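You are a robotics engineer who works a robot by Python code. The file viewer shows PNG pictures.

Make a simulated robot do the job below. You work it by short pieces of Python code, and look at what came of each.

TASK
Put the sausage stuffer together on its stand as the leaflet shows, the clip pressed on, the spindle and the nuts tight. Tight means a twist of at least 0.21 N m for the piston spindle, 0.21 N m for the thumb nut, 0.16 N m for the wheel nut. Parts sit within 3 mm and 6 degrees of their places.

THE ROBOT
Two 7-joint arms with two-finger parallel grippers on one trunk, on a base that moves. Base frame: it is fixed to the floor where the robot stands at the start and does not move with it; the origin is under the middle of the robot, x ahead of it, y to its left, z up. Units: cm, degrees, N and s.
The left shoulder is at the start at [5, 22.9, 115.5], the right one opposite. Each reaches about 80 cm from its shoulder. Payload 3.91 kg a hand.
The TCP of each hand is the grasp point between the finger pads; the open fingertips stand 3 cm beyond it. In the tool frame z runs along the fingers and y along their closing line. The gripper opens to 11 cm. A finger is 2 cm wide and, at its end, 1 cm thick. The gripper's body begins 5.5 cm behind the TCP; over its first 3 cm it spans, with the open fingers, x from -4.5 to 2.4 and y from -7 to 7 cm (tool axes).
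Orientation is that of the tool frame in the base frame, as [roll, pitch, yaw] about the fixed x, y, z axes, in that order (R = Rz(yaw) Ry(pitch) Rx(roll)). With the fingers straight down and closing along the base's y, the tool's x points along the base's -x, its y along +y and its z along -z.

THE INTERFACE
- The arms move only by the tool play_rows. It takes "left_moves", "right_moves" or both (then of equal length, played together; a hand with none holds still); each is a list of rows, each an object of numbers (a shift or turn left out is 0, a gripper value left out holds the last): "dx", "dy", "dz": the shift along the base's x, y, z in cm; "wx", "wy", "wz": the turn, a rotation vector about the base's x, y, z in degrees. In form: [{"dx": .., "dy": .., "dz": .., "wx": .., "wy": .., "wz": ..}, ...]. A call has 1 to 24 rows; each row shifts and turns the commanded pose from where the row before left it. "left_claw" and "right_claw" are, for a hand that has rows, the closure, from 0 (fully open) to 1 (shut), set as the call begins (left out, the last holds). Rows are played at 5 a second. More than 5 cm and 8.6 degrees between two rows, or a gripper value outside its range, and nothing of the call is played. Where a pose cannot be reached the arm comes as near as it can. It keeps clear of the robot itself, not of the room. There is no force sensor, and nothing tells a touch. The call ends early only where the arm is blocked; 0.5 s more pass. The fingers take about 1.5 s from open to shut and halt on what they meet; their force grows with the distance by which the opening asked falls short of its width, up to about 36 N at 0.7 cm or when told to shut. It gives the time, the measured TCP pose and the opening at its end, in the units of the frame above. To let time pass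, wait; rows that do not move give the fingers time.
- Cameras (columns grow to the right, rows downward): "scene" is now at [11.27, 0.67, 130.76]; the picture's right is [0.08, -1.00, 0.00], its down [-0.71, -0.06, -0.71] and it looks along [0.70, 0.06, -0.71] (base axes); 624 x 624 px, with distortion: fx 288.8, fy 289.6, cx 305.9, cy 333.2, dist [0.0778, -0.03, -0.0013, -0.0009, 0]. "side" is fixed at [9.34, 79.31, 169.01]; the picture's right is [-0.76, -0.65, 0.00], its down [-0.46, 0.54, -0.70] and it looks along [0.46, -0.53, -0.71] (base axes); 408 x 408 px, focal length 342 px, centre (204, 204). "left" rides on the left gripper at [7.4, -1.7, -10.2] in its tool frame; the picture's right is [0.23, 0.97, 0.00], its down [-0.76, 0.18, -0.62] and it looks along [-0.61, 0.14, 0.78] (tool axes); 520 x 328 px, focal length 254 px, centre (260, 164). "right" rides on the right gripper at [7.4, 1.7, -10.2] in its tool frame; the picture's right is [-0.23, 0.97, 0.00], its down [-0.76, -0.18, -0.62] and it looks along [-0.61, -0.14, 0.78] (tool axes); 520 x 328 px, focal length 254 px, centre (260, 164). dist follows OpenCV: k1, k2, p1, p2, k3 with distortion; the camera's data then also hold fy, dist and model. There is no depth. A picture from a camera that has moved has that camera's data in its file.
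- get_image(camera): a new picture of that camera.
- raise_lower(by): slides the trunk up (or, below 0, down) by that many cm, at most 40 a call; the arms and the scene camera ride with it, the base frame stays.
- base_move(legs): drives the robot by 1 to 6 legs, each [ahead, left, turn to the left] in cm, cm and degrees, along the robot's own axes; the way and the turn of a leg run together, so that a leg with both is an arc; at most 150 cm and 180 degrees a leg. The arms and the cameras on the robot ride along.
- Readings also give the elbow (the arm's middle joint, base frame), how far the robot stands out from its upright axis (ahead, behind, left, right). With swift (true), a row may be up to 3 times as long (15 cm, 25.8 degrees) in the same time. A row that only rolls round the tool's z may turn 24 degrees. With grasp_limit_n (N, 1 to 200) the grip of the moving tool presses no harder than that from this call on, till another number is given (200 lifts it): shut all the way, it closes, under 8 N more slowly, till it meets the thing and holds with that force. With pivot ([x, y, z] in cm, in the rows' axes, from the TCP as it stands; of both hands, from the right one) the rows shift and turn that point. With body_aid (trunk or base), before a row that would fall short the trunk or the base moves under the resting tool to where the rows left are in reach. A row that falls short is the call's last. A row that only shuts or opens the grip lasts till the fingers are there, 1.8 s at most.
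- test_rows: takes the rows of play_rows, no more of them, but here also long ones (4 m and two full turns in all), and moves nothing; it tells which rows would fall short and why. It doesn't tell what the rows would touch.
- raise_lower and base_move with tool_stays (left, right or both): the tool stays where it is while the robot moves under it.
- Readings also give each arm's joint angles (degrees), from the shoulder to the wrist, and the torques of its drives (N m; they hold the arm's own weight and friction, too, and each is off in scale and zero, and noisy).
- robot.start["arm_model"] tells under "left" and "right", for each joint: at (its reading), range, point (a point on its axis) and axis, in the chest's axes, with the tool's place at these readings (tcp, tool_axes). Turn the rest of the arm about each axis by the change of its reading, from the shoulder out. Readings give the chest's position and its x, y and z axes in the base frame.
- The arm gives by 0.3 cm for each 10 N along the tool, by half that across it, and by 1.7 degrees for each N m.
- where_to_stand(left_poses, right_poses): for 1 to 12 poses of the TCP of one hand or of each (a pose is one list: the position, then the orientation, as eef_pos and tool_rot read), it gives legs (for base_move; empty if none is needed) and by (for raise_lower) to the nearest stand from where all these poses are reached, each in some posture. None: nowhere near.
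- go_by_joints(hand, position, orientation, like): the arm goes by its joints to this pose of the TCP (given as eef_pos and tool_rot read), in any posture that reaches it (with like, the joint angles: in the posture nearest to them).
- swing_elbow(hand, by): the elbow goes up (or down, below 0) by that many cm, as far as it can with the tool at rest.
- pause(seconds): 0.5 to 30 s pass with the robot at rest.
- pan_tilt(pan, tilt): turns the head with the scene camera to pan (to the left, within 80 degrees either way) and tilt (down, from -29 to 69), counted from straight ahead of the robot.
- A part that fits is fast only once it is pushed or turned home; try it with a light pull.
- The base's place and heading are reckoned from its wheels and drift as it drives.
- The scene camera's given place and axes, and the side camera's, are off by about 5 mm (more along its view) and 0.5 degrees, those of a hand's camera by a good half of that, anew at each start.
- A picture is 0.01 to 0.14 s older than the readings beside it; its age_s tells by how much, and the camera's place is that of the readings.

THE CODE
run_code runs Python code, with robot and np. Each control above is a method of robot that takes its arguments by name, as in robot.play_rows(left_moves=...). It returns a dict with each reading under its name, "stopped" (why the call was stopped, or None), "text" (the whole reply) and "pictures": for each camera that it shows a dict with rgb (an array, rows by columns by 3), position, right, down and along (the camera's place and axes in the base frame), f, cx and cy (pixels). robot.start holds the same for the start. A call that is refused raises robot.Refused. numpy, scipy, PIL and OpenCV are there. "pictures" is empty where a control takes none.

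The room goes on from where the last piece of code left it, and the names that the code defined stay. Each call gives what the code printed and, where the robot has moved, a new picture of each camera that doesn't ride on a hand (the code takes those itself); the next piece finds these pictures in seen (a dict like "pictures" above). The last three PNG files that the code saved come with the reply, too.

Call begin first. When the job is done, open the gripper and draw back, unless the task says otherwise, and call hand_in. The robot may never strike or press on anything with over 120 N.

Request:
begin()

```text
The code runs in /workdir/runs/start0.
t: 0.0
left_eef_pos: [28.78, 20.38, 112.89]
left_tool_rot: [-180.0, 0.0, -180.0]
left_width: 11.02
left_joint angles: [-17.5, 130.3, 46.9, 131.0, -46.5, 80.9, -119.7]
left_joint torques: [6.37, 4.64, 3.98, -3.73, -0.03, -0.06, -0.02]
left_elbow: [12.78, 45.53, 135.18]
right_eef_pos: [35.1, -3.22, 119.96]
right_tool_rot: [179.9, 0.0, 179.9]
right_width: 10.98
right_joint angles: [115.1, 19.3, -74.7, 98.4, -61.7, 108.1, -93.0]
right_joint torques: [15.9, 0.97, 3.6, -2.98, 0.05, 0.06, 0.05]
right_elbow: [31.71, -31.5, 128.65]
trunk travel left (down, up): [-37.5, 12.8]
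robot x, y, heading: [-0.03, 0.18, 0.0]
stands out: [39.8, 29.5, 52.6, 37.4]
chest position: [-0.01, 0.04, 115.6]
chest axes: [[1.0, 0.0, 0.0], [0.0, 1.0, 0.0], [0.0, 0.0, 1.0]]
head pan, tilt: [4.6, 45.1]
at 0 s; pictures: scene, side
```

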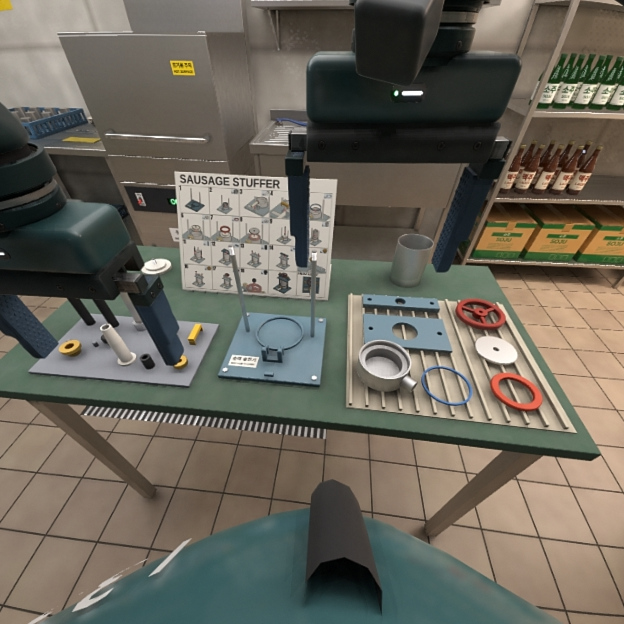

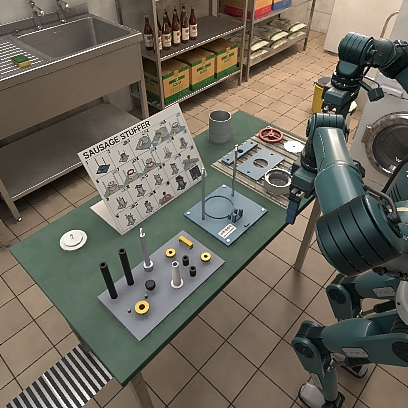

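```python
import numpy as np, cv2, json
from PIL import Image
print(robot.start.keys())
for k,v in robot.start.items():
    if k not in('pictures','text'): print(k, v)
for k,v in robot.start['pictures'].items():
    print(k,{a:b for a,b in v.items() if a!='rgb'})
r=robot.get_image(camera='left'); print(r['text']); print(r.keys())
Image.fromarray(r['pictures']['left']['rgb']).save('l.png')
r2=robot.get_image(camera='right')
Image.fromarray(r2['pictures']['right']['rgb']).save('r.png')
s=robot.start['pictures']['scene']['rgb']
Image.fromarray(s[160:310,165:345]).resize((1080,900),Image.LANCZOS).save('s.png')
```

```text
dict_keys(['stopped', 'text', 't', 'left_eef_pos', 'left_tool_rot', 'left_width', 'left_joint angles', 'left_joint torques', 'left_elbow', 'right_eef_pos', 'right_tool_rot', 'right_width', 'right_joint angles', 'right_joint torques', 'right_elbow', 'trunk travel left (down, up)', 'robot x, y, heading', 'stands out', 'chest position', 'chest axes', 'head pan, tilt', 'pictures', 'arm_model'])
stopped None
t 0.0
left_eef_pos [28.78, 20.38, 112.89]
left_tool_rot [-180.0, 0.0, -180.0]
left_width 11.02
left_joint angles [-17.5, 130.3, 46.9, 131.0, -46.5, 80.9, -119.7]
left_joint torques [6.37, 4.64, 3.98, -3.73, -0.03, -0.06, -0.02]
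left_elbow [12.78, 45.53, 135.18]
right_eef_pos [35.1, -3.22, 119.96]
right_tool_rot [179.9, 0.0, 179.9]
right_width 10.98
right_joint angles [115.1, 19.3, -74.7, 98.4, -61.7, 108.1, -93.0]
right_joint torques [15.9, 0.97, 3.6, -2.98, 0.05, 0.06, 0.05]
right_elbow [31.71, -31.5, 128.65]
trunk travel left (down, up) [-37.5, 12.8]
robot x, y, heading [-0.03, 0.18, 0.0]
stands out [39.8, 29.5, 52.6, 37.4]
chest position [-0.01, 0.04, 115.6]
chest axes [[1.0, 0.0, 0.0], [0.0, 1.0, 0.0], [0.0, 0.0, 1.0]]
head pan, tilt [4.6, 45.1]
arm_model {'left': {'at': [-17.45, 130.34, 46.93, 130.96, -46.48, 80.87, -119.75], 'range': [[-66.0, 170.0], [-23.0, 147.0], [-147.0, 147.0], [2.0, 144.0], [-164.0, 164.0], [-115.0, 115.0], [-172.0, 172.0]], 'point': [[5.0, 16.46, 0.0], [5.0, 22.9, 0.0], [6.81, 29.99, 5.74], [12.65, 45.58, 19.8], [18.73, 37.89, 19.64], [28.74, 20.41, 16.41], [28.75, 20.41, 10.91]], 'axis': [[0.0, -1.0, 0.0], [0.954, 0.0, -0.2999], [-0.1941, -0.7622, -0.6175], [0.5408, 0.442, -0.7156], [-0.4907, 0.8568, 0.1583], [0.8678, 0.4969, 0.0005], [-0.0007, 0.0001, 1.0]], 'slides': [False, False, False, False, False, False, False], 'tcp': [28.76, 20.41, -2.59], 'tool_axes': [[-1.0, -0.0009, -0.0007], [-0.0009, 1.0, -0.0001], [0.0007, -0.0001, -1.0]]}, 'right': {'at': [115.1, 19.34, -74.67, 98.4, -61.7, 108.13, -92.97], 'range': [[-66.0, 170.0], [-23.0, 147.0], [-147.0, 147.0], [2.0, 144.0], [-164.0, 164.0], [-115.0, 115.0], [-172.0, 172.0]], 'point': [[5.0, -16.46, 0.0], [5.0, -22.9, 0.0], [12.95, -25.98, 3.72], [31.84, -31.35, 13.16], [34.07, -22.63, 17.06], [35.09, -3.28, 23.43], [35.1, -3.27, 17.93]], 'axis': [[0.0, -1.0, 0.0], [0.4242, 0.0, -0.9056], [0.8544, -0.3312, 0.4003], [-0.4884, -0.2495, 0.8362], [0.0503, 0.9486, 0.3125], [-0.9986, 0.0531, -0.0004], [0.0005, 0.0013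, -1.0]], 'slides': [False, False, False, False, False, False, False], 'tcp': [35.1, -3.25, 4.43], 'tool_axes': [[-1.0, 0.0014, -0.0005], [0.0014, 1.0, 0.0013], [0.0005, 0.0013, -1.0]]}}
scene {'position': array([ 11.27,   0.67, 130.76]), 'right': array([ 0.0801, -0.9968,  0.    ]), 'down': array([-0.7064, -0.0567, -0.7055]), 'along': array([ 0.7032,  0.0565, -0.7087]), 'f': 288.8, 'cx': 305.9, 'cy': 333.2, 'fy': 289.6, 'dist': array([ 0.0778, -0.03  , -0.0013, -0.0009,  0.    ]), 'model': 'radial', 'age_s': 0.029}
right {'position': array([ 27.83,  -1.53, 130.16]), 'right': array([ 2.293e-01,  9.733e-01, -3.000e-04]), 'down': array([ 0.761 , -0.1791,  0.6236]), 'along': array([ 0.6069, -0.1432, -0.7818]), 'f': 253.6, 'cx': 260.0, 'cy': 164.0, 'age_s': 0.032}
left {'position': array([ 21.48,  18.64, 123.17]), 'right': array([-2.271e-01,  9.739e-01, -1.000e-04]), 'down': array([0.7604, 0.1774, 0.6247]), 'along': array([ 0.6083,  0.1418, -0.7809]), 'f': 253.6, 'cx': 260.0, 'cy': 164.0, 'age_s': 0.05}
side {'position': array([  9.34,  79.31, 169.01]), 'right': array([-0.7604, -0.6494,  0.    ]), 'down': array([-0.4616,  0.5405, -0.7035]), 'along': array([ 0.4568, -0.5349, -0.7107]), 'f': 342.5, 'cx': 204.0, 'cy': 204.0, 'age_s': 0.065}
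taken
dict_keys(['stopped', 'text', 'taken', 'pictures'])
at 0 s; pictures: l.png, r.png, s.png
```

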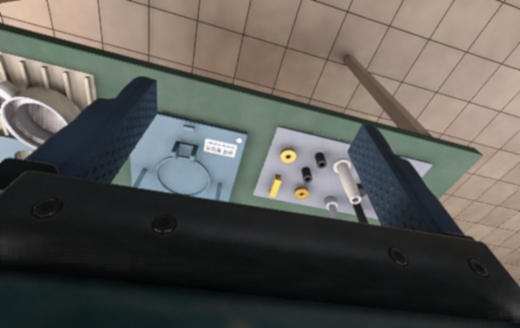

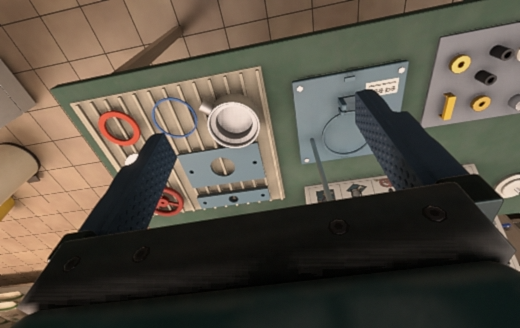

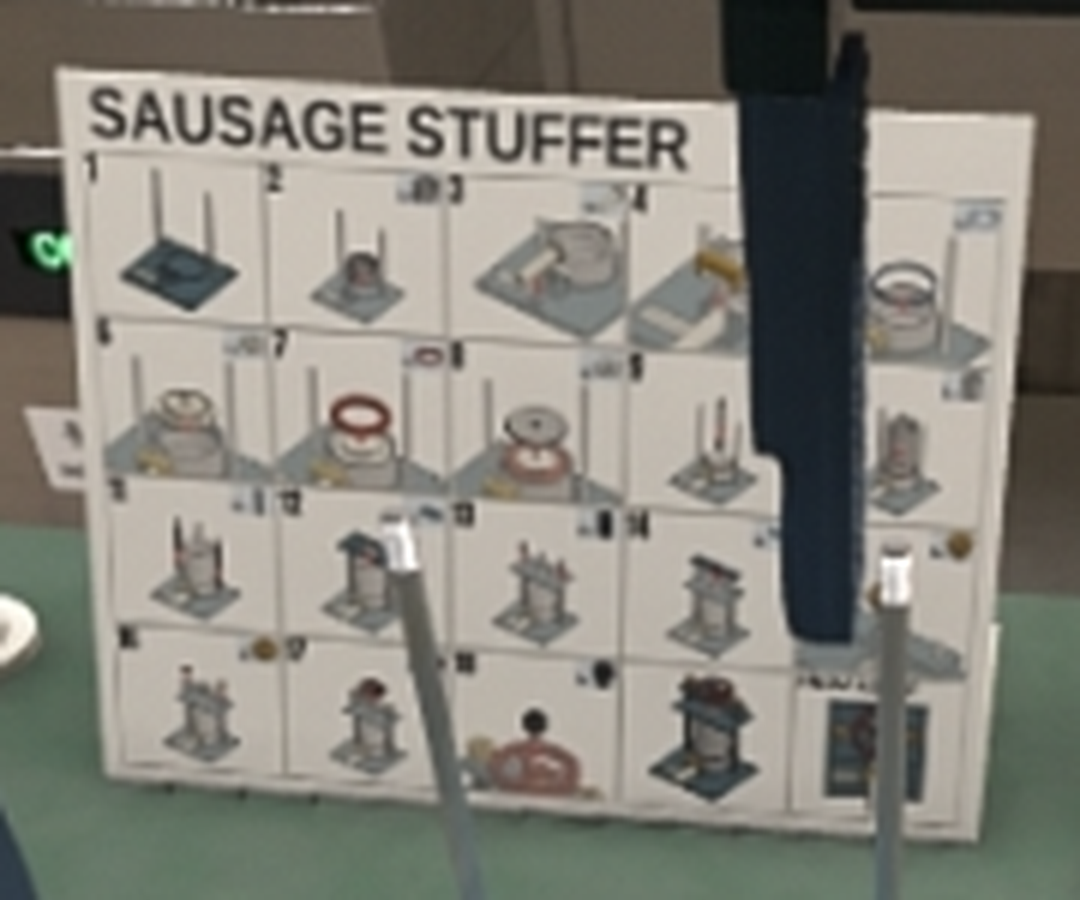

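```python
from scipy.spatial.transform import Rotation as Rot
import time
np.set_printoptions(precision=2,suppress=True,linewidth=150)
def Kd(c):
    K=np.array([[c['f'],0,c['cx']],[0,c.get('fy',c['f']),c['cy']],[0,0,1.]])
    return K,np.array(c.get('dist',np.zeros(5)),float)
def Rc(c):
    M=np.array([c['right'],c['down'],c['along']],float)
    U,S,Vt=np.linalg.svd(M); return U@Vt
def ray(c,uv):
    K,d=Kd(c)
    p=cv2.undistortPoints(np.array(uv,float).reshape(-1,1,2),K,d).reshape(-1,2)
    v=np.c_[p,np.ones(len(p))]@Rc(c)
    v/=np.linalg.norm(v,axis=1,keepdims=True)
    return v[0] if np.ndim(uv)==1 else v
def proj(c,P):
    K,d=Kd(c)
    Q=(np.array(P,float).reshape(-1,3)-c['position'])@Rc(c).T
    uv=cv2.projectPoints(Q,np.zeros(3),np.zeros(3),K,d)[0].reshape(-1,2)
    return uv[0] if np.ndim(P)==1 else uv
def onz(c,uv,z):
    v=ray(c,uv); o=np.array(c['position'])
    if v.ndim==1: return o+v*(z-o[2])/v[2]
    return o+v*((z-o[2])/v[:,2])[:,None]
def tri(obs):
    A=np.zeros((3,3));b=np.zeros(3)
    for c,uv in obs:
        v=ray(c,uv);M=np.eye(3)-np.outer(v,v);A+=M;b+=M@c['position']
    P=np.linalg.solve(A,b)
    return P,[round(float(np.linalg.norm(proj(c,P)-uv)),1) for c,uv in obs]
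def crop(c,box,scale,name=None,grid=True,pts=None,gamma=1.0):
    im=c['rgb'] if isinstance(c,dict) else c
    x0,y0,x1,y1=[int(b) for b in box]
    x0=max(x0,0);y0=max(y0,0);x1=min(x1,im.shape[1]);y1=min(y1,im.shape[0])
    a=cv2.resize(np.ascontiguousarray(im[y0:y1,x0:x1]),None,fx=scale,fy=scale,interpolation=cv2.INTER_CUBIC)
    if gamma!=1: a=(255*(a/255.)**gamma).astype(np.uint8)
    if grid:
        st=10 if scale>=5 else (20 if scale>=2.5 else 50)
        for x in range((x0//st+1)*st,x1,st):
            X=int((x-x0+.5)*scale);cv2.line(a,(X,0),(X,8),(255,255,0),1);cv2.putText(a,str(x),(X-12,20),0,.38,(255,255,0),1)
            for y in range((y0//st+1)*st,y1,st):
                cv2.circle(a,(X,int((y-y0+.5)*scale)),1,(255,255,0),-1)
        for y in range((y0//st+1)*st,y1,st):
            Y=int((y-y0+.5)*scale);cv2.line(a,(0,Y),(8,Y),(255,255,0),1);cv2.putText(a,str(y),(10,Y+4),0,.38,(255,255,0),1)
    if pts is not None:
        for p in np.array(pts).reshape(-1,2):
            if np.all(np.abs(p)<5000):cv2.circle(a,(int((p[0]-x0+.5)*scale),int((p[1]-y0+.5)*scale)),1,(255,0,255),-1)
    if name: Image.fromarray(a).save(name)
    return a
S0=robot.start['pictures']
crop(S0['scene'],(0,230,340,420),4,'a.png')
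crop(S0['scene'],(320,220,600,450),4,'b.png')
crop(S0['side'],(40,90,320,350),4,'c.png')
```

```text
at 0 s; pictures: a.png, b.png, c.png
```

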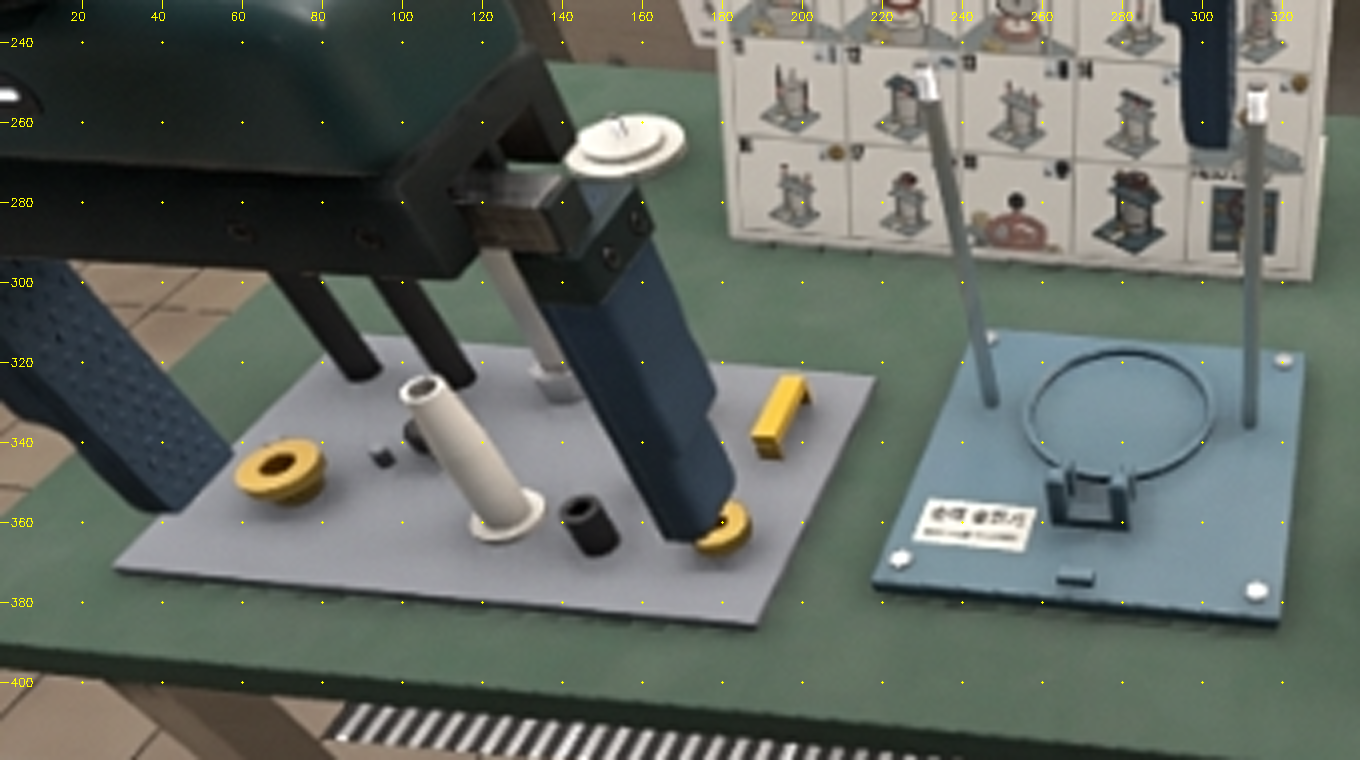

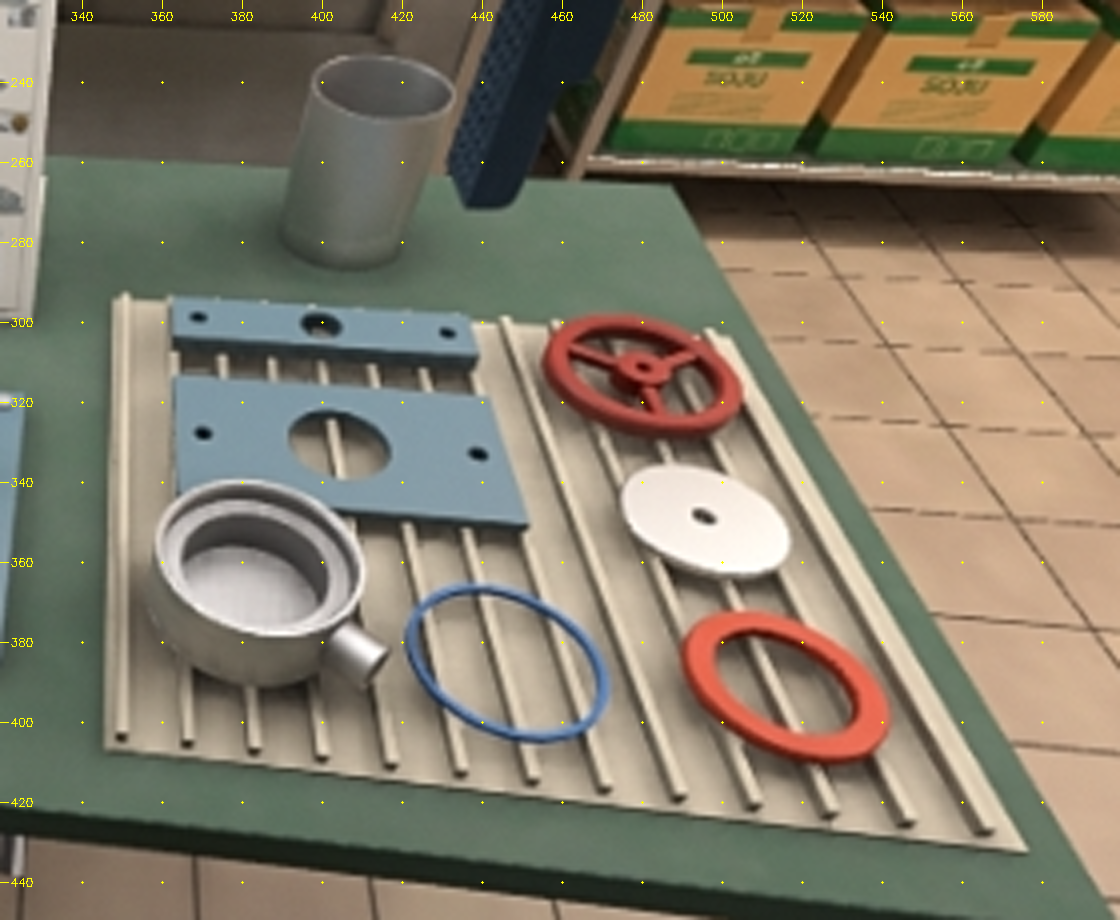

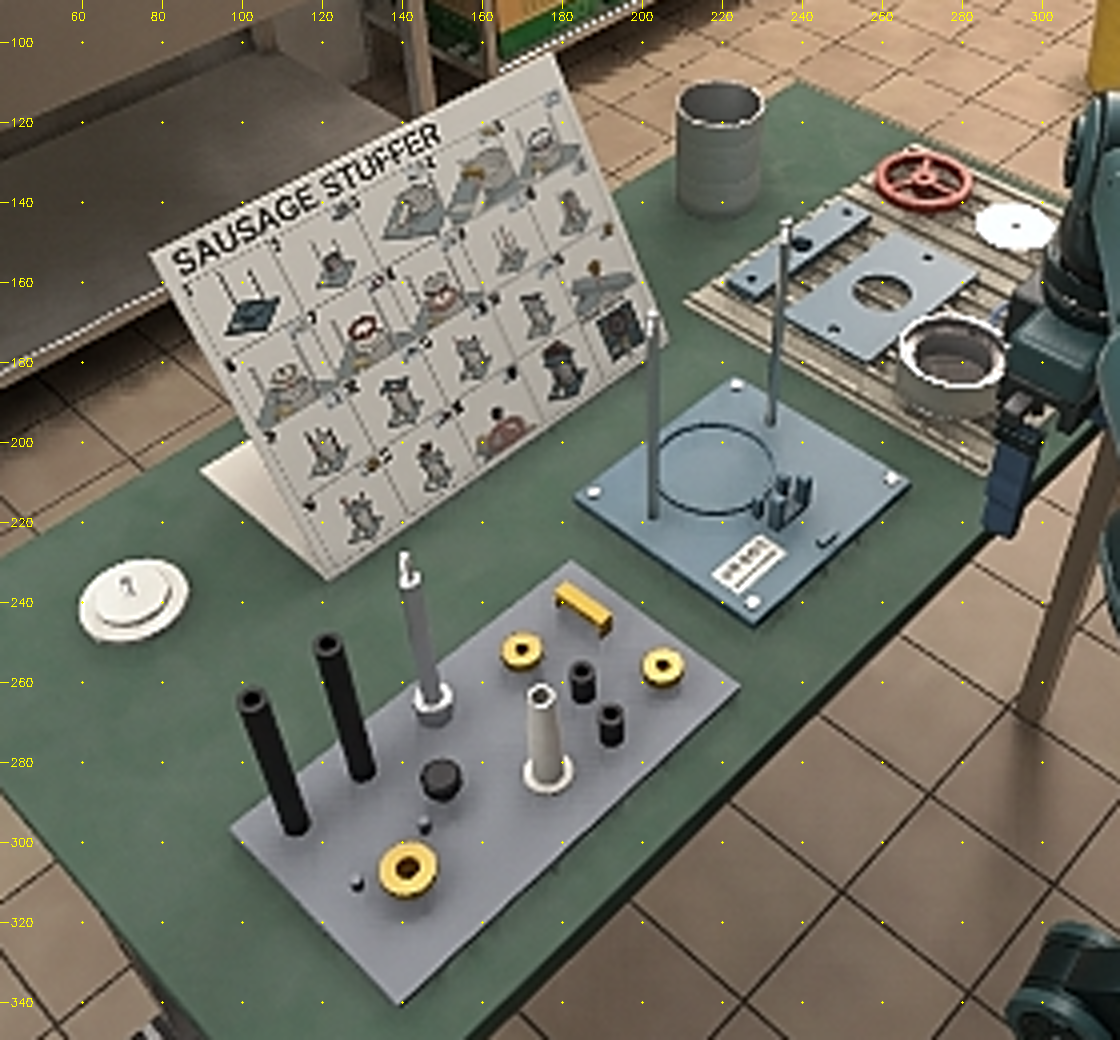

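```python
sc,sd=S0['scene'],S0['side']
for n,a,b in [('screw FL',(224.5,369),(227.5,240)),('screw FR',(313.5,377),(262,209)),('screw BR',(320.3,319.5),(223.5,185.5)),('rodL top',(231,246.5),(202.5,168)),('rodR top',(313.5,252),(236,145)),
 ('mat FR',(188,386),(224,261)),('mat FL',(28,372),(139.5,340.5)),('mat BR',(218,323.5),(182.5,229.5)),('leaf BL',(182,289),(122,234.5)),('leaf BR',(327.5,299.5),(206.5,175)),('leaf TL',(174.5,171.5),(76.5,153)),('leaf TR',(337,179.5),(177.5,103)),
 ('nozzle top',(105,326.5),(174.5,263)),('wheel',(480.5,311),(270.5,133.5)),('disc',(495.5,348.5),(293.5,146)),('barrel top',(415,241.5),(219.5,115.5)),('pot top',(384,359),(277.5,177.5)),('piston',(154.5,261),(71.5,235))]:
    print(n,tri([(sc,a),(sd,b)]))
```

```text
screw FL (array([48.73, 21.1 , 81.27]), [2.0, 1.3])
screw FR (array([48.15,  1.91, 81.11]), [1.7, 1.0])
screw BR (array([66.12,  1.25, 81.24]), [1.5, 1.0])
rodL top (array([ 61.41,  18.89, 103.13]), [2.5, 1.6])
rodR top (array([ 60.78,   3.02, 103.16]), [2.7, 1.5])
mat FR (array([44.78, 27.76, 80.22]), [2.7, 1.7])
mat FL (array([45.95, 61.8 , 80.28]), [3.2, 2.4])
mat BR (array([63.31, 27.  , 80.59]), [1.8, 1.3])
leaf BL (array([77.28, 41.6 , 80.17]), [2.1, 1.8])
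leaf BR (array([75.98, -0.38, 79.95]), [1.3, 0.9])
leaf TL (array([ 92.49,  40.99, 105.99]), [2.6, 2.1])
leaf TR (array([ 90.55,  -0.89, 105.94]), [1.6, 1.0])
nozzle top (array([50.51, 43.18, 90.57]), [2.8, 2.0])
wheel (array([ 71.05, -38.71,  82.23]), [1.1, 0.6])
disc (array([ 58.86, -38.1 ,  81.57]), [0.9, 0.4])
barrel top (array([ 88.38, -23.41,  91.48]), [1.2, 0.7])
pot top (array([ 51.37, -12.48,  84.56]), [1.7, 0.9])
piston (array([87.81, 53.4 , 82.29]), [2.4, 2.3])
at 0 s; pictures: none, as the robot has not moved
```

```python
ST=dict(robot.start)
def upd(r):
    for k,v in r.items():
        if k not in('pictures',): ST[k]=v
    return r
def pos(h): return np.array(ST[h+'_eef_pos'],float)
def rot(h): return Rot.from_euler('xyz',ST[h+'_tool_rot'],degrees=True)
def eul(R): return [float(x) for x in R.as_euler('xyz',degrees=True)]
DOWN=Rot.from_euler('xyz',[180,0,180],degrees=True)
def ori(yaw=0,pitch=0,roll=0):
    # fingers down; pitch>0 leans fingers forward (away from camera side); yaw about z
    return Rot.from_euler('z',yaw,degrees=True)*Rot.from_euler('y',-pitch,degrees=True)*Rot.from_euler('x',roll,degrees=True)*DOWN
def mkrows(dp,w,step=4.0,astep=7.0,n=None):
    dp=np.array(dp,float);w=np.array(w,float)
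    if n is None: n=int(max(1,np.ceil(np.linalg.norm(dp)/step),np.ceil(np.linalg.norm(w)/astep)))
    return [dict(zip(['dx','dy','dz','wx','wy','wz'],[float(x) for x in np.r_[dp,w]/n])) for i in range(n)]
def test(h,p,R):
    w=(R*rot(h).inv()).as_rotvec(degrees=True)
    r=robot.test_rows(**{h+'_moves':mkrows(np.array(p)-pos(h),w,n=8)})
    return r['text']
print(robot.where_to_stand(right_poses=[[75,10,103]+eul(ori(20,30))])['text'])
print(robot.where_to_stand(left_poses=[[60,11,85]+eul(ori()),[60,11,112]+eul(ori())],right_poses=[[60,11,85]+eul(ori()),[60,11,112]+eul(ori())])['text'])
print(robot.where_to_stand(right_poses=[[88,-23,90]+eul(ori())])['text'])
print(robot.where_to_stand(left_poses=[[88,53,83]+eul(ori())])['text'])
print(test('right',[75,10,110],ori(20,30)))
```

```text
legs: [[15.0, 15.0, 0.0]]
by: 0.0
legs: [[22.5, 0.0, 0.0]]
by: 0.0
legs: [[15.0, -15.0, 0.0], [0.0, 0.0, 60.0]]
by: 0.0
legs: [[22.5, 37.5, 0.0], [0.0, 0.0, -30.0]]
by: -10.0
right hand would fall short: row 6, 7, 8 (row 6: joint 2 at its end (1 is at the shoulder); short by 0.4 cm and 0.0 degrees; no clear posture reaches the last pose from here; it does with the base 20.0 cm ahead and 0.0 to the left; with body_aid the robot looks for a place from which the rows are in reach)
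at 0 s; pictures: scene, side
```

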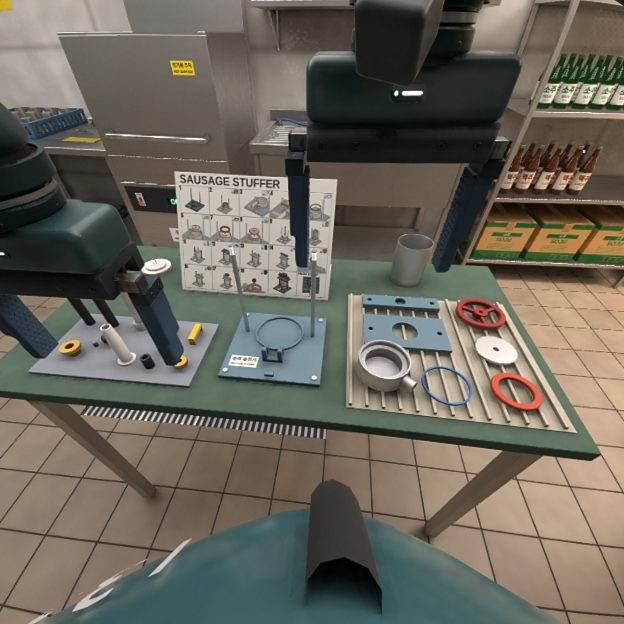

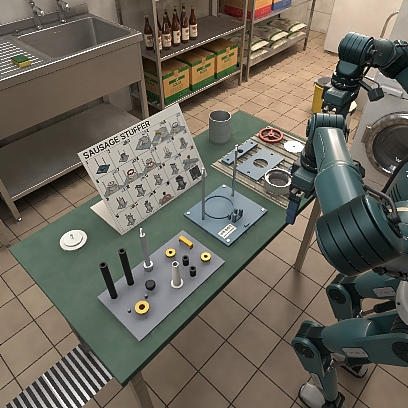

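```python
CMD={h:[pos(h),rot(h)] for h in('left','right')}
def sync(h=None):
    for k in ([h] if h else ['left','right']): CMD[k]=[pos(k),rot(k)]
def play(h,rows,claw=None,**kw):
    r=None
    for i in range(0,len(rows),24):
        a={h+'_moves':rows[i:i+24]}
        if claw is not None: a[h+'_claw']=claw
        r=upd(robot.play_rows(**a,**kw))
        if r['stopped']: print('STOPPED',r['stopped']); break
    return r
def mv(h,p=None,R=None,step=4.0,astep=7.0,claw=None,n=None,**kw):
    p=pos(h) if p is None else np.array(p,float); R=rot(h) if R is None else R
    w=(R*rot(h).inv()).as_rotvec(degrees=True)
    r=play(h,mkrows(p-pos(h),w,step,astep,n),claw,**kw)
    e=pos(h)-p; ea=(rot(h)*R.inv()).as_rotvec(degrees=True)
    if np.linalg.norm(e)>0.3 or np.linalg.norm(ea)>1.5: print('ERR',h,e,ea)
    return r
def info(h): print(h,pos(h),np.array(ST[h+'_tool_rot']),'w',ST[h+'_width'],'q',ST[h+'_joint angles'],'tq',ST[h+'_joint torques'])
def pic(c): 
    p=robot.get_image(camera=c)['pictures'][c]
    p=dict(p)
    if c in('left','right'): p['tcp']=pos(c);p['R']=rot(c)
    p['name']=c
    return p
r=mv('right',[30,-28,116],ori());print(r['text'])
r=mv('left',[30,28,116],ori());info('left')
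r=upd(robot.base_move(legs=[[18,10,0]]));print(r['text'])
```

```text
t: 1.9
left_eef_pos: [28.78, 20.39, 112.89]
left_tool_rot: [-180.0, 0.0, -179.9]
left_width: 11.02
left_joint angles: [-17.5, 130.3, 46.9, 131.0, -46.6, 80.8, -119.7]
left_joint torques: [6.48, 4.99, 4.02, -3.68, -0.05, -0.08, -0.02]
left_elbow: [12.78, 45.53, 135.18]
right_eef_pos: [30.09, -27.98, 115.94]
right_tool_rot: [179.7, 0.1, -180.0]
right_width: 10.98
right_joint angles: [119.4, 69.6, -80.6, 124.3, -58.6, 113.1, -117.7]
right_joint torques: [9.57, -4.75, 3.03, -2.95, -0.03, 0.17, 0.1]
right_elbow: [15.88, -51.38, 122.31]
right joints allow a turn about the tool's z of: [300.0, -50.0]
trunk travel left (down, up): [-37.5, 12.8]
robot x, y, heading: [-0.03, 0.18, 0.0]
stands out: [34.6, 29.5, 52.6, 57.6]
chest position: [0.05, 0.03, 115.58]
chest axes: [[1.0, 0.0, -0.0001], [0.0, 1.0, -0.0001], [0.0001, 0.0001, 1.0]]
head pan, tilt: [4.6, 45.1]
left [ 30.11  28.01 116.11] [-179.8    0.  -179.9] w 11.02 q [-11.1, 118.3, 41.9, 123.7, -50.7, 95.8, -130.8] tq [5.38, 6.82, 4.6, -2.99, -0.06, -0.14, 0.03]
t: 4.9
left_eef_pos: [47.8, 38.18, 116.1]
left_tool_rot: [180.0, 0.0, -179.6]
left_width: 11.02
left_joint angles: [-11.0, 118.3, 41.9, 123.8, -50.8, 95.9, -130.7]
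left_joint torques: [6.03, 6.57, 4.64, -3.37, -0.03, -0.09, -0.05]
left_elbow: [27.0, 59.4, 130.6]
right_eef_pos: [48.15, -17.76, 115.9]
right_tool_rot: [179.9, 0.0, -179.8]
right_width: 10.98
right_joint angles: [119.4, 69.2, -80.6, 124.1, -58.7, 113.2, -117.5]
right_joint torques: [9.99, -3.95, 3.16, -3.21, 0.06, 0.05, 0.07]
right_elbow: [34.18, -40.97, 121.93]
trunk travel left (down, up): [-37.6, 12.7]
robot x, y, heading: [17.66, 9.96, 0.4]
stands out: [34.9, 29.5, 56.8, 57.6]
chest position: [17.94, 10.0, 115.53]
chest axes: [[1.0, 0.0054, -0.0002], [-0.0054, 1.0, -0.0002], [0.0002, 0.0002, 1.0]]
head pan, tilt: [4.6, 45.1]
at 5 s; pictures: scene, side
```

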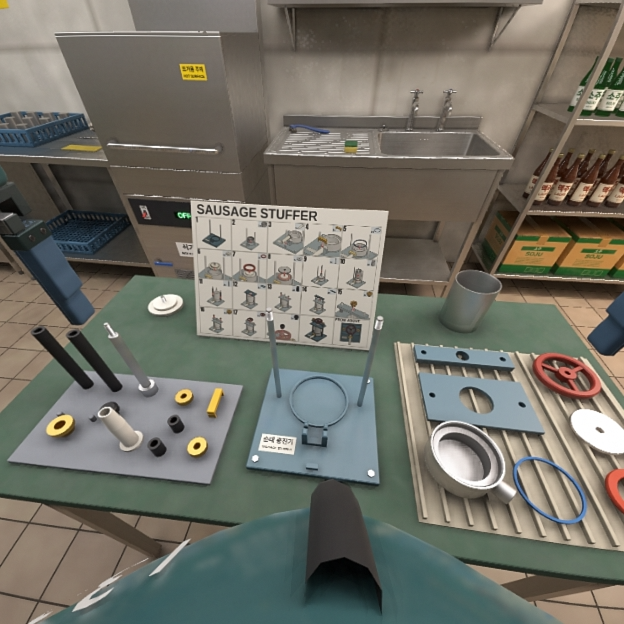

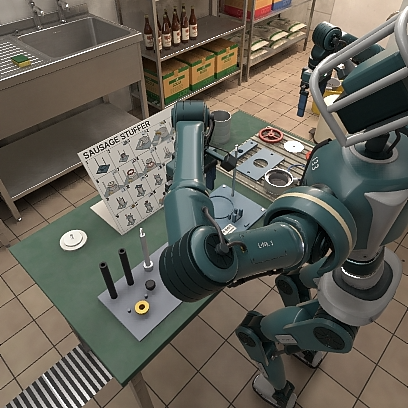

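```python
S1=dict(seen)
CAMOFF={'right':np.array([7.4,1.7,-10.2]),'left':np.array([7.4,-1.7,-10.2])}
def tcp_for_cam(h,c,R): return np.array(c,float)-R.apply(CAMOFF[h])
LB=np.array([77.3,41.6,80.2]);LU=np.array([-1.4,-42,0]);LU=LU/np.linalg.norm(LU);LV=np.array([14.9,-.5,25.9]);LV/=np.linalg.norm(LV)
def rect(c,O,U,V,u0,u1,v0,v1,s):
    us=np.arange(u0,u1,1/s);vs=np.arange(v1,v0,-1/s)
    uu,vv=np.meshgrid(us,vs)
    P=O+uu[...,None]*U+vv[...,None]*V
    uv=proj(c,P.reshape(-1,3)).reshape(uu.shape+(2,)).astype(np.float32)
    return cv2.remap(np.ascontiguousarray(c['rgb']),uv[...,0],uv[...,1],cv2.INTER_CUBIC)
def save(a,n): Image.fromarray(a).save(n)
R=ori(0,35)
mv('right',[65,-10,118],ori(0,20))
p=tcp_for_cam('right',[70,7,110],R);print(p,test('right',p,R))
mv('right',p+[-3,0,5],R);mv('right',p,R);info('right')
c=pic('right');LP=[c]
save(c['rgb'],'a.png')
save(rect(c,LB,LU,LV,18,44,10,30,45),'b.png')
```

```text
[ 81.91   5.3  105.89] every row is in reach
ERR right [0.38 0.22 0.04] [ 0.08  0.2  -0.24]
ERR right [-0.39 -0.29 -0.05] [ 0.  -0.3  0.3]
right [ 81.52   5.01 105.84] [ 180.    35.3 -179.7] w 10.98 q [99.8, 16.0, -94.5, 73.7, -111.1, 72.8, -118.0] tq [23.12, 1.19, 4.34, -1.04, -0.56, -0.29, 0.09]
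at 9 s; pictures: scene, side, a.png, b.png
```

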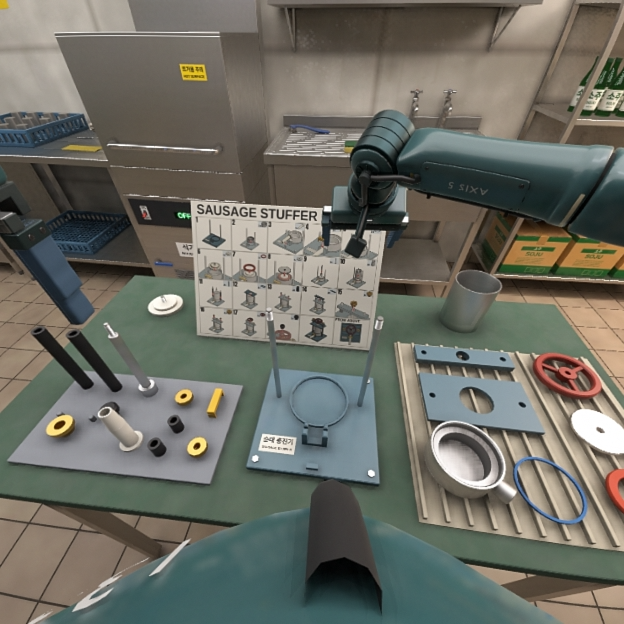

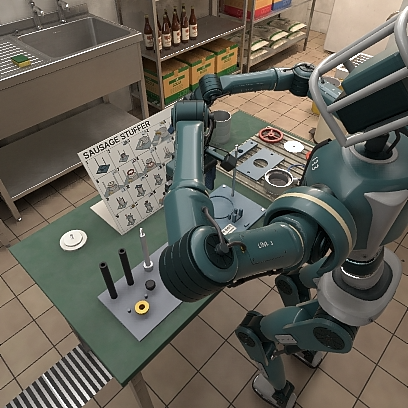

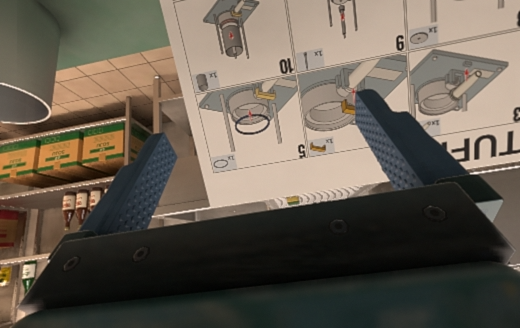

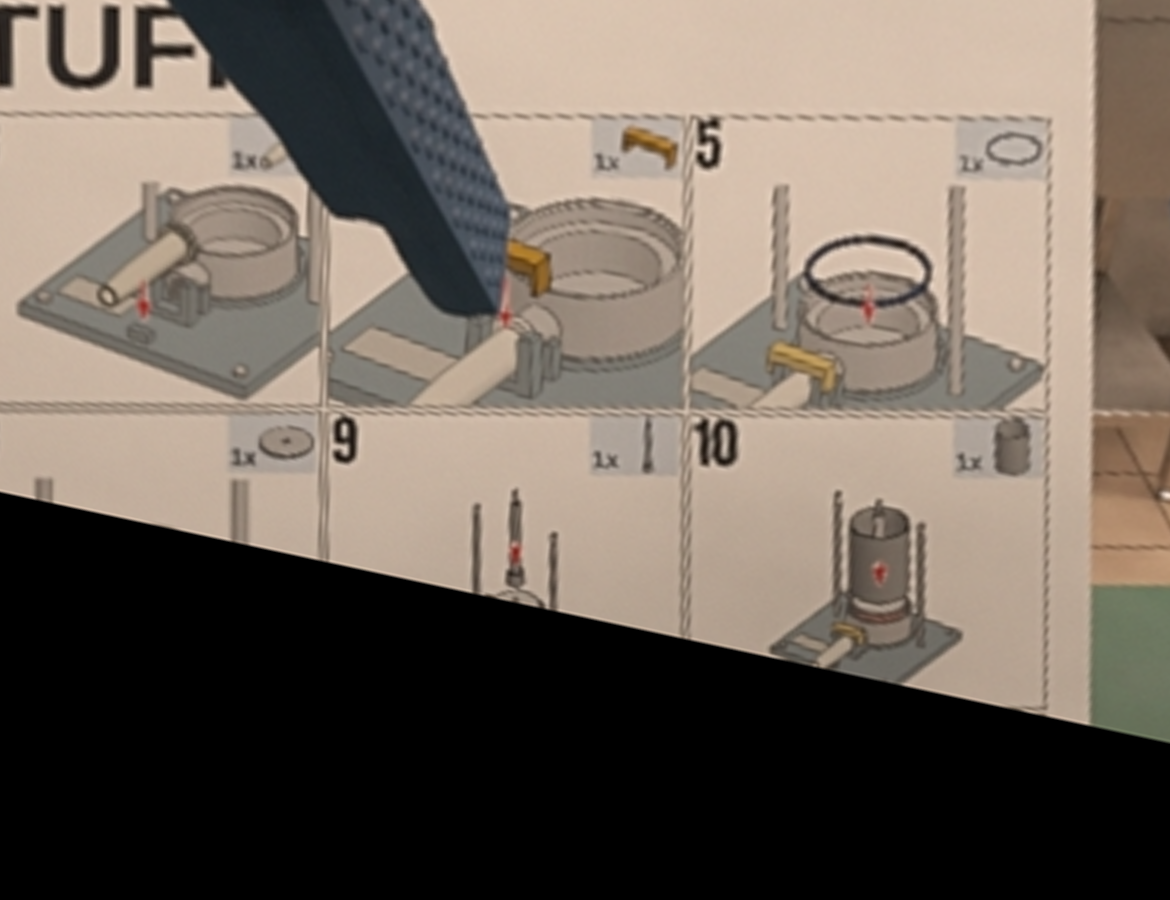

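```python
def mv(h,p=None,R=None,step=4.0,astep=7.0,claw=None,n=None,quiet=False,**kw):
    p0,R0=CMD[h]
    p=p0.copy() if p is None else np.array(p,float); R=R0 if R is None else R
    w=(R*R0.inv()).as_rotvec(degrees=True)
    r=play(h,mkrows(p-p0,w,step,astep,n),claw,**kw)
    CMD[h]=[p,R]
    e=pos(h)-p; ea=(rot(h)*R.inv()).as_rotvec(degrees=True)
    if r['stopped']: sync(h); print('resync; err',e,ea)
    elif not quiet and(np.linalg.norm(e)>0.25 or np.linalg.norm(ea)>1.2): print('ERR',h,e,ea)
    return r
upd(robot.pause(seconds=1));info('right');sync('right')
def look(h,cp,R,chk=True):
    p=tcp_for_cam(h,cp,R)
    t=test(h,p,R)
    if 'every row' not in t: print(t); return None
    mv(h,p,R); upd(robot.pause(seconds=.5)); return pic(h)
out=[]
for cp,R,box in [([70,12,110],ori(0,32),(16,42,13,27)),([70,17,110],ori(10,32),(8,34,13,27)),([70,7,109],ori(0,15),(18,42,4,21))]:
    c=look('right',cp,R)
    if c: LP.append(c);out.append(rect(c,LB,LU,LV,*box,48))
for i,o in enumerate(out): save(o,f'o{i}.png')
info('right')
```

```text
right [ 81.53   5.02 105.88] [ 180.    35.3 -179.8] w 10.98 q [99.8, 16.0, -94.4, 73.8, -111.1, 72.8, -118.0] tq [22.19, 0.5, 4.2, -1.3, -0.59, -0.3, 0.05]
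right [ 79.77   5.37 101.26] [-179.7   14.8 -179.9] w 10.98 q [95.2, 9.7, -91.3, 58.5, -96.7, 82.7, -130.5] tq [23.35, -0.11, 3.66, -0.58, -0.23, -0.16, 0.09]
at 14 s; pictures: scene, side, o0.png, o1.png, o2.png
```

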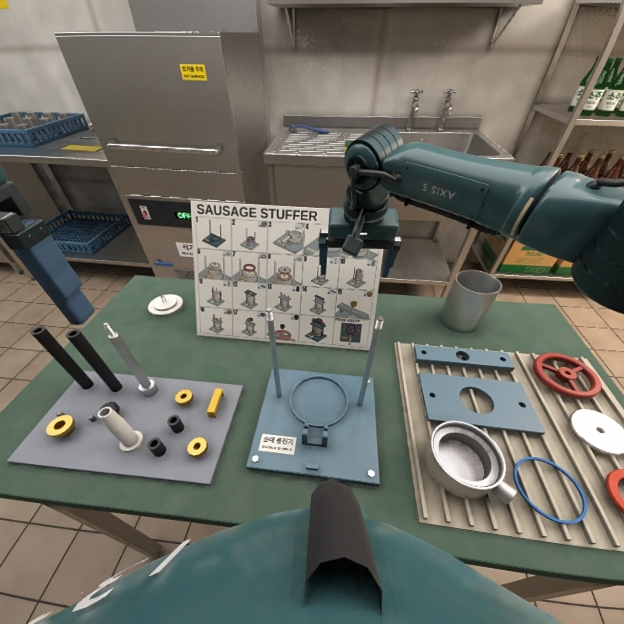

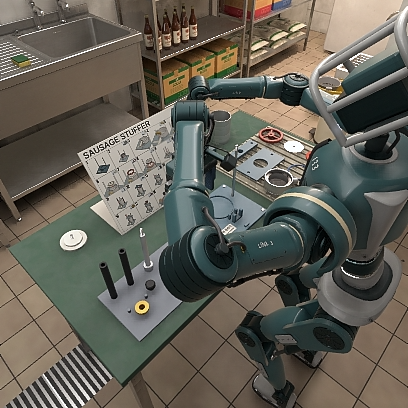

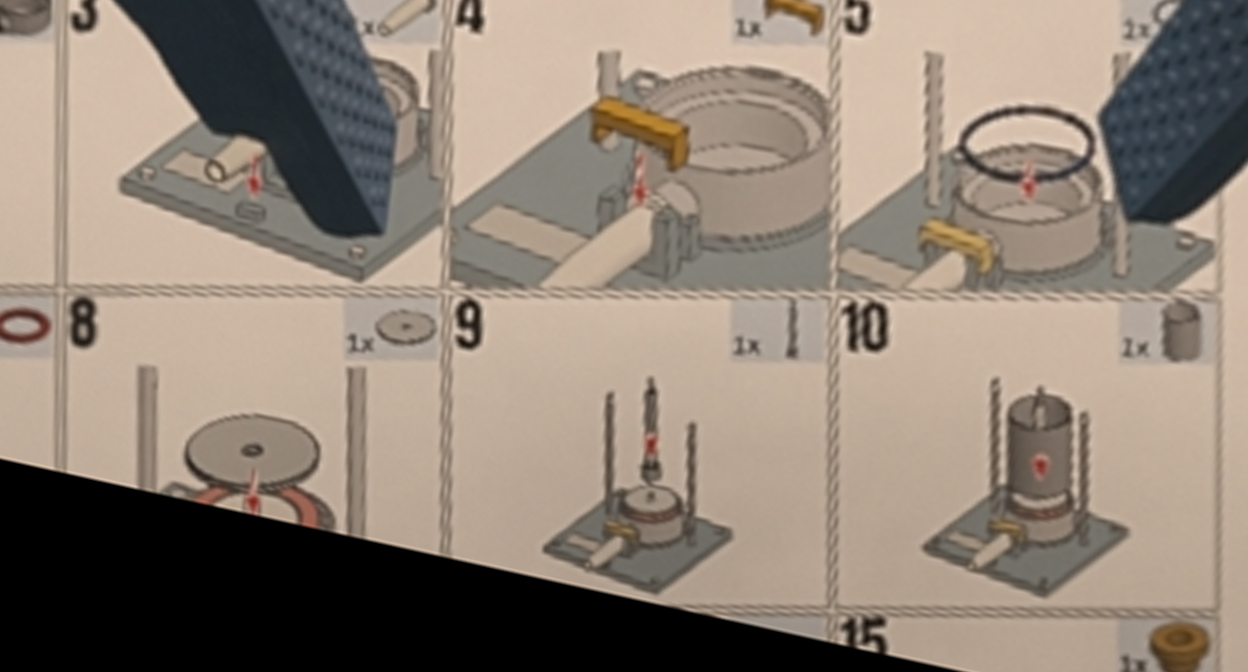

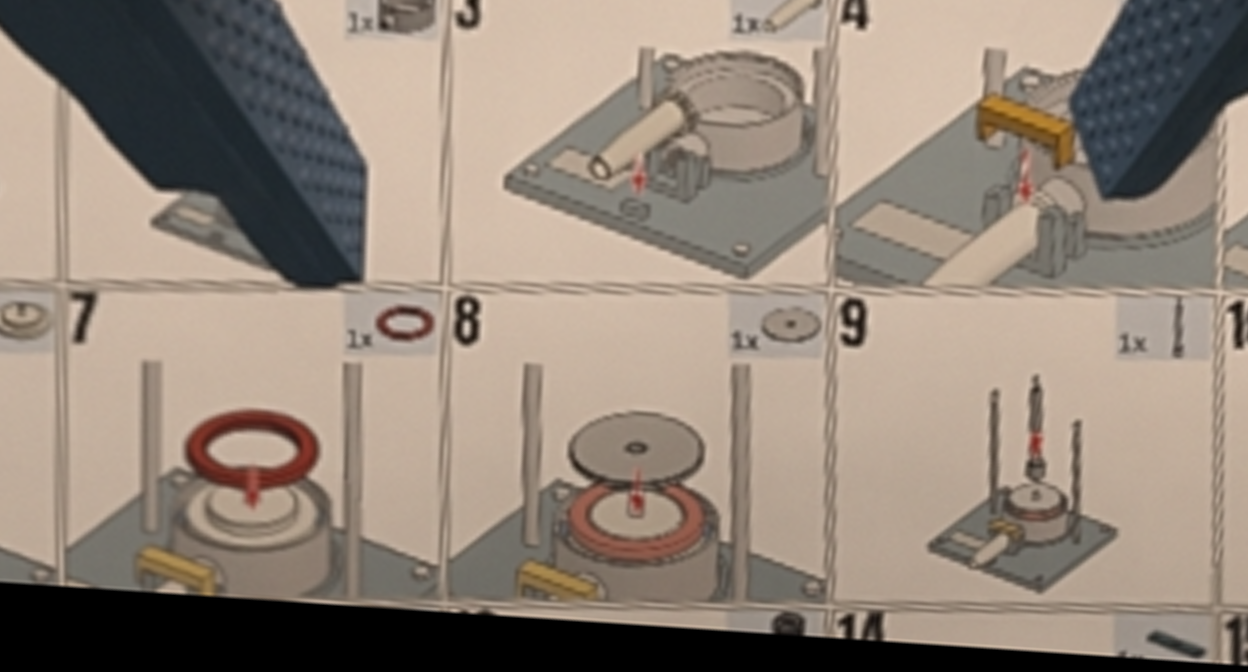

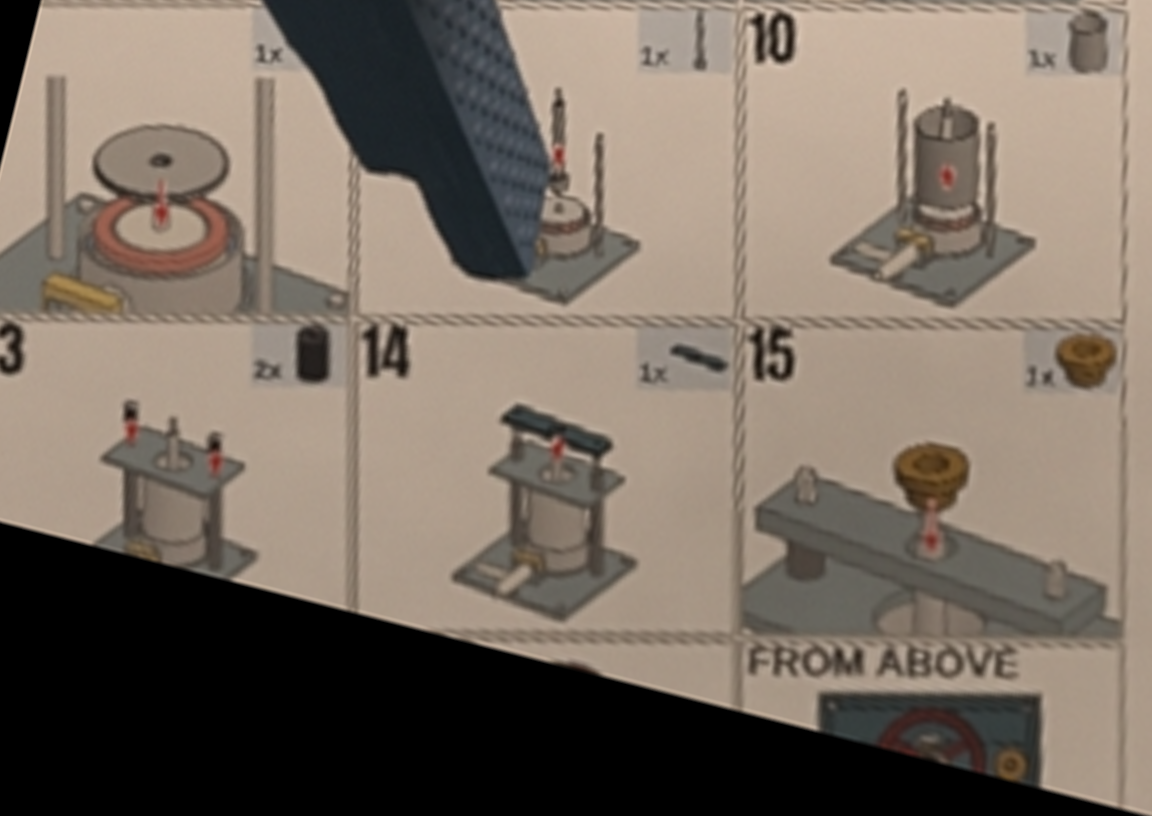

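```python
out=[]
for cp,R,box in [([70,8,106],ori(0,3),(22,42,0,13)),([69,17,106],ori(15,6),(8,30,0,14)),([68,21,107],ori(30,14),(0,24,0,21))]:
    c=look('right',cp,R)
    if c: LP.append(c);out.append(rect(c,LB,LU,LV,*box,56))
for i,o in enumerate(out): save(o,f'o{i}.png')
info('right')
```

```text
ERR right [0.07 0.18 0.19] [-0.   0.3 -0. ]
ERR right [-0.05  0.07  0.34] [-0.15  0.17  0.09]
right hand would fall short: row 7 (row 7: joint 2 at its end (1 is at the shoulder); short by 1.0 cm and 2.0 degrees; no clear posture reaches the last pose from here; it does with the base 10.0 cm ahead and 0.0 to the left; it does with the tool turned by [8.0, -13.0, 0.0] degrees about the base axes; with body_aid the robot looks for a place from which the rows are in reach)
right [77.56 17.63 96.97] [-179.8    5.9 -165. ] w 10.98 q [90.5, -18.6, -90.7, 22.1, -91.8, 84.9, -153.9] tq [22.67, 0.56, 1.82, 0.06, -0.01, -0.08, 0.09]
at 17 s; pictures: scene, side, o0.png, o1.png
```

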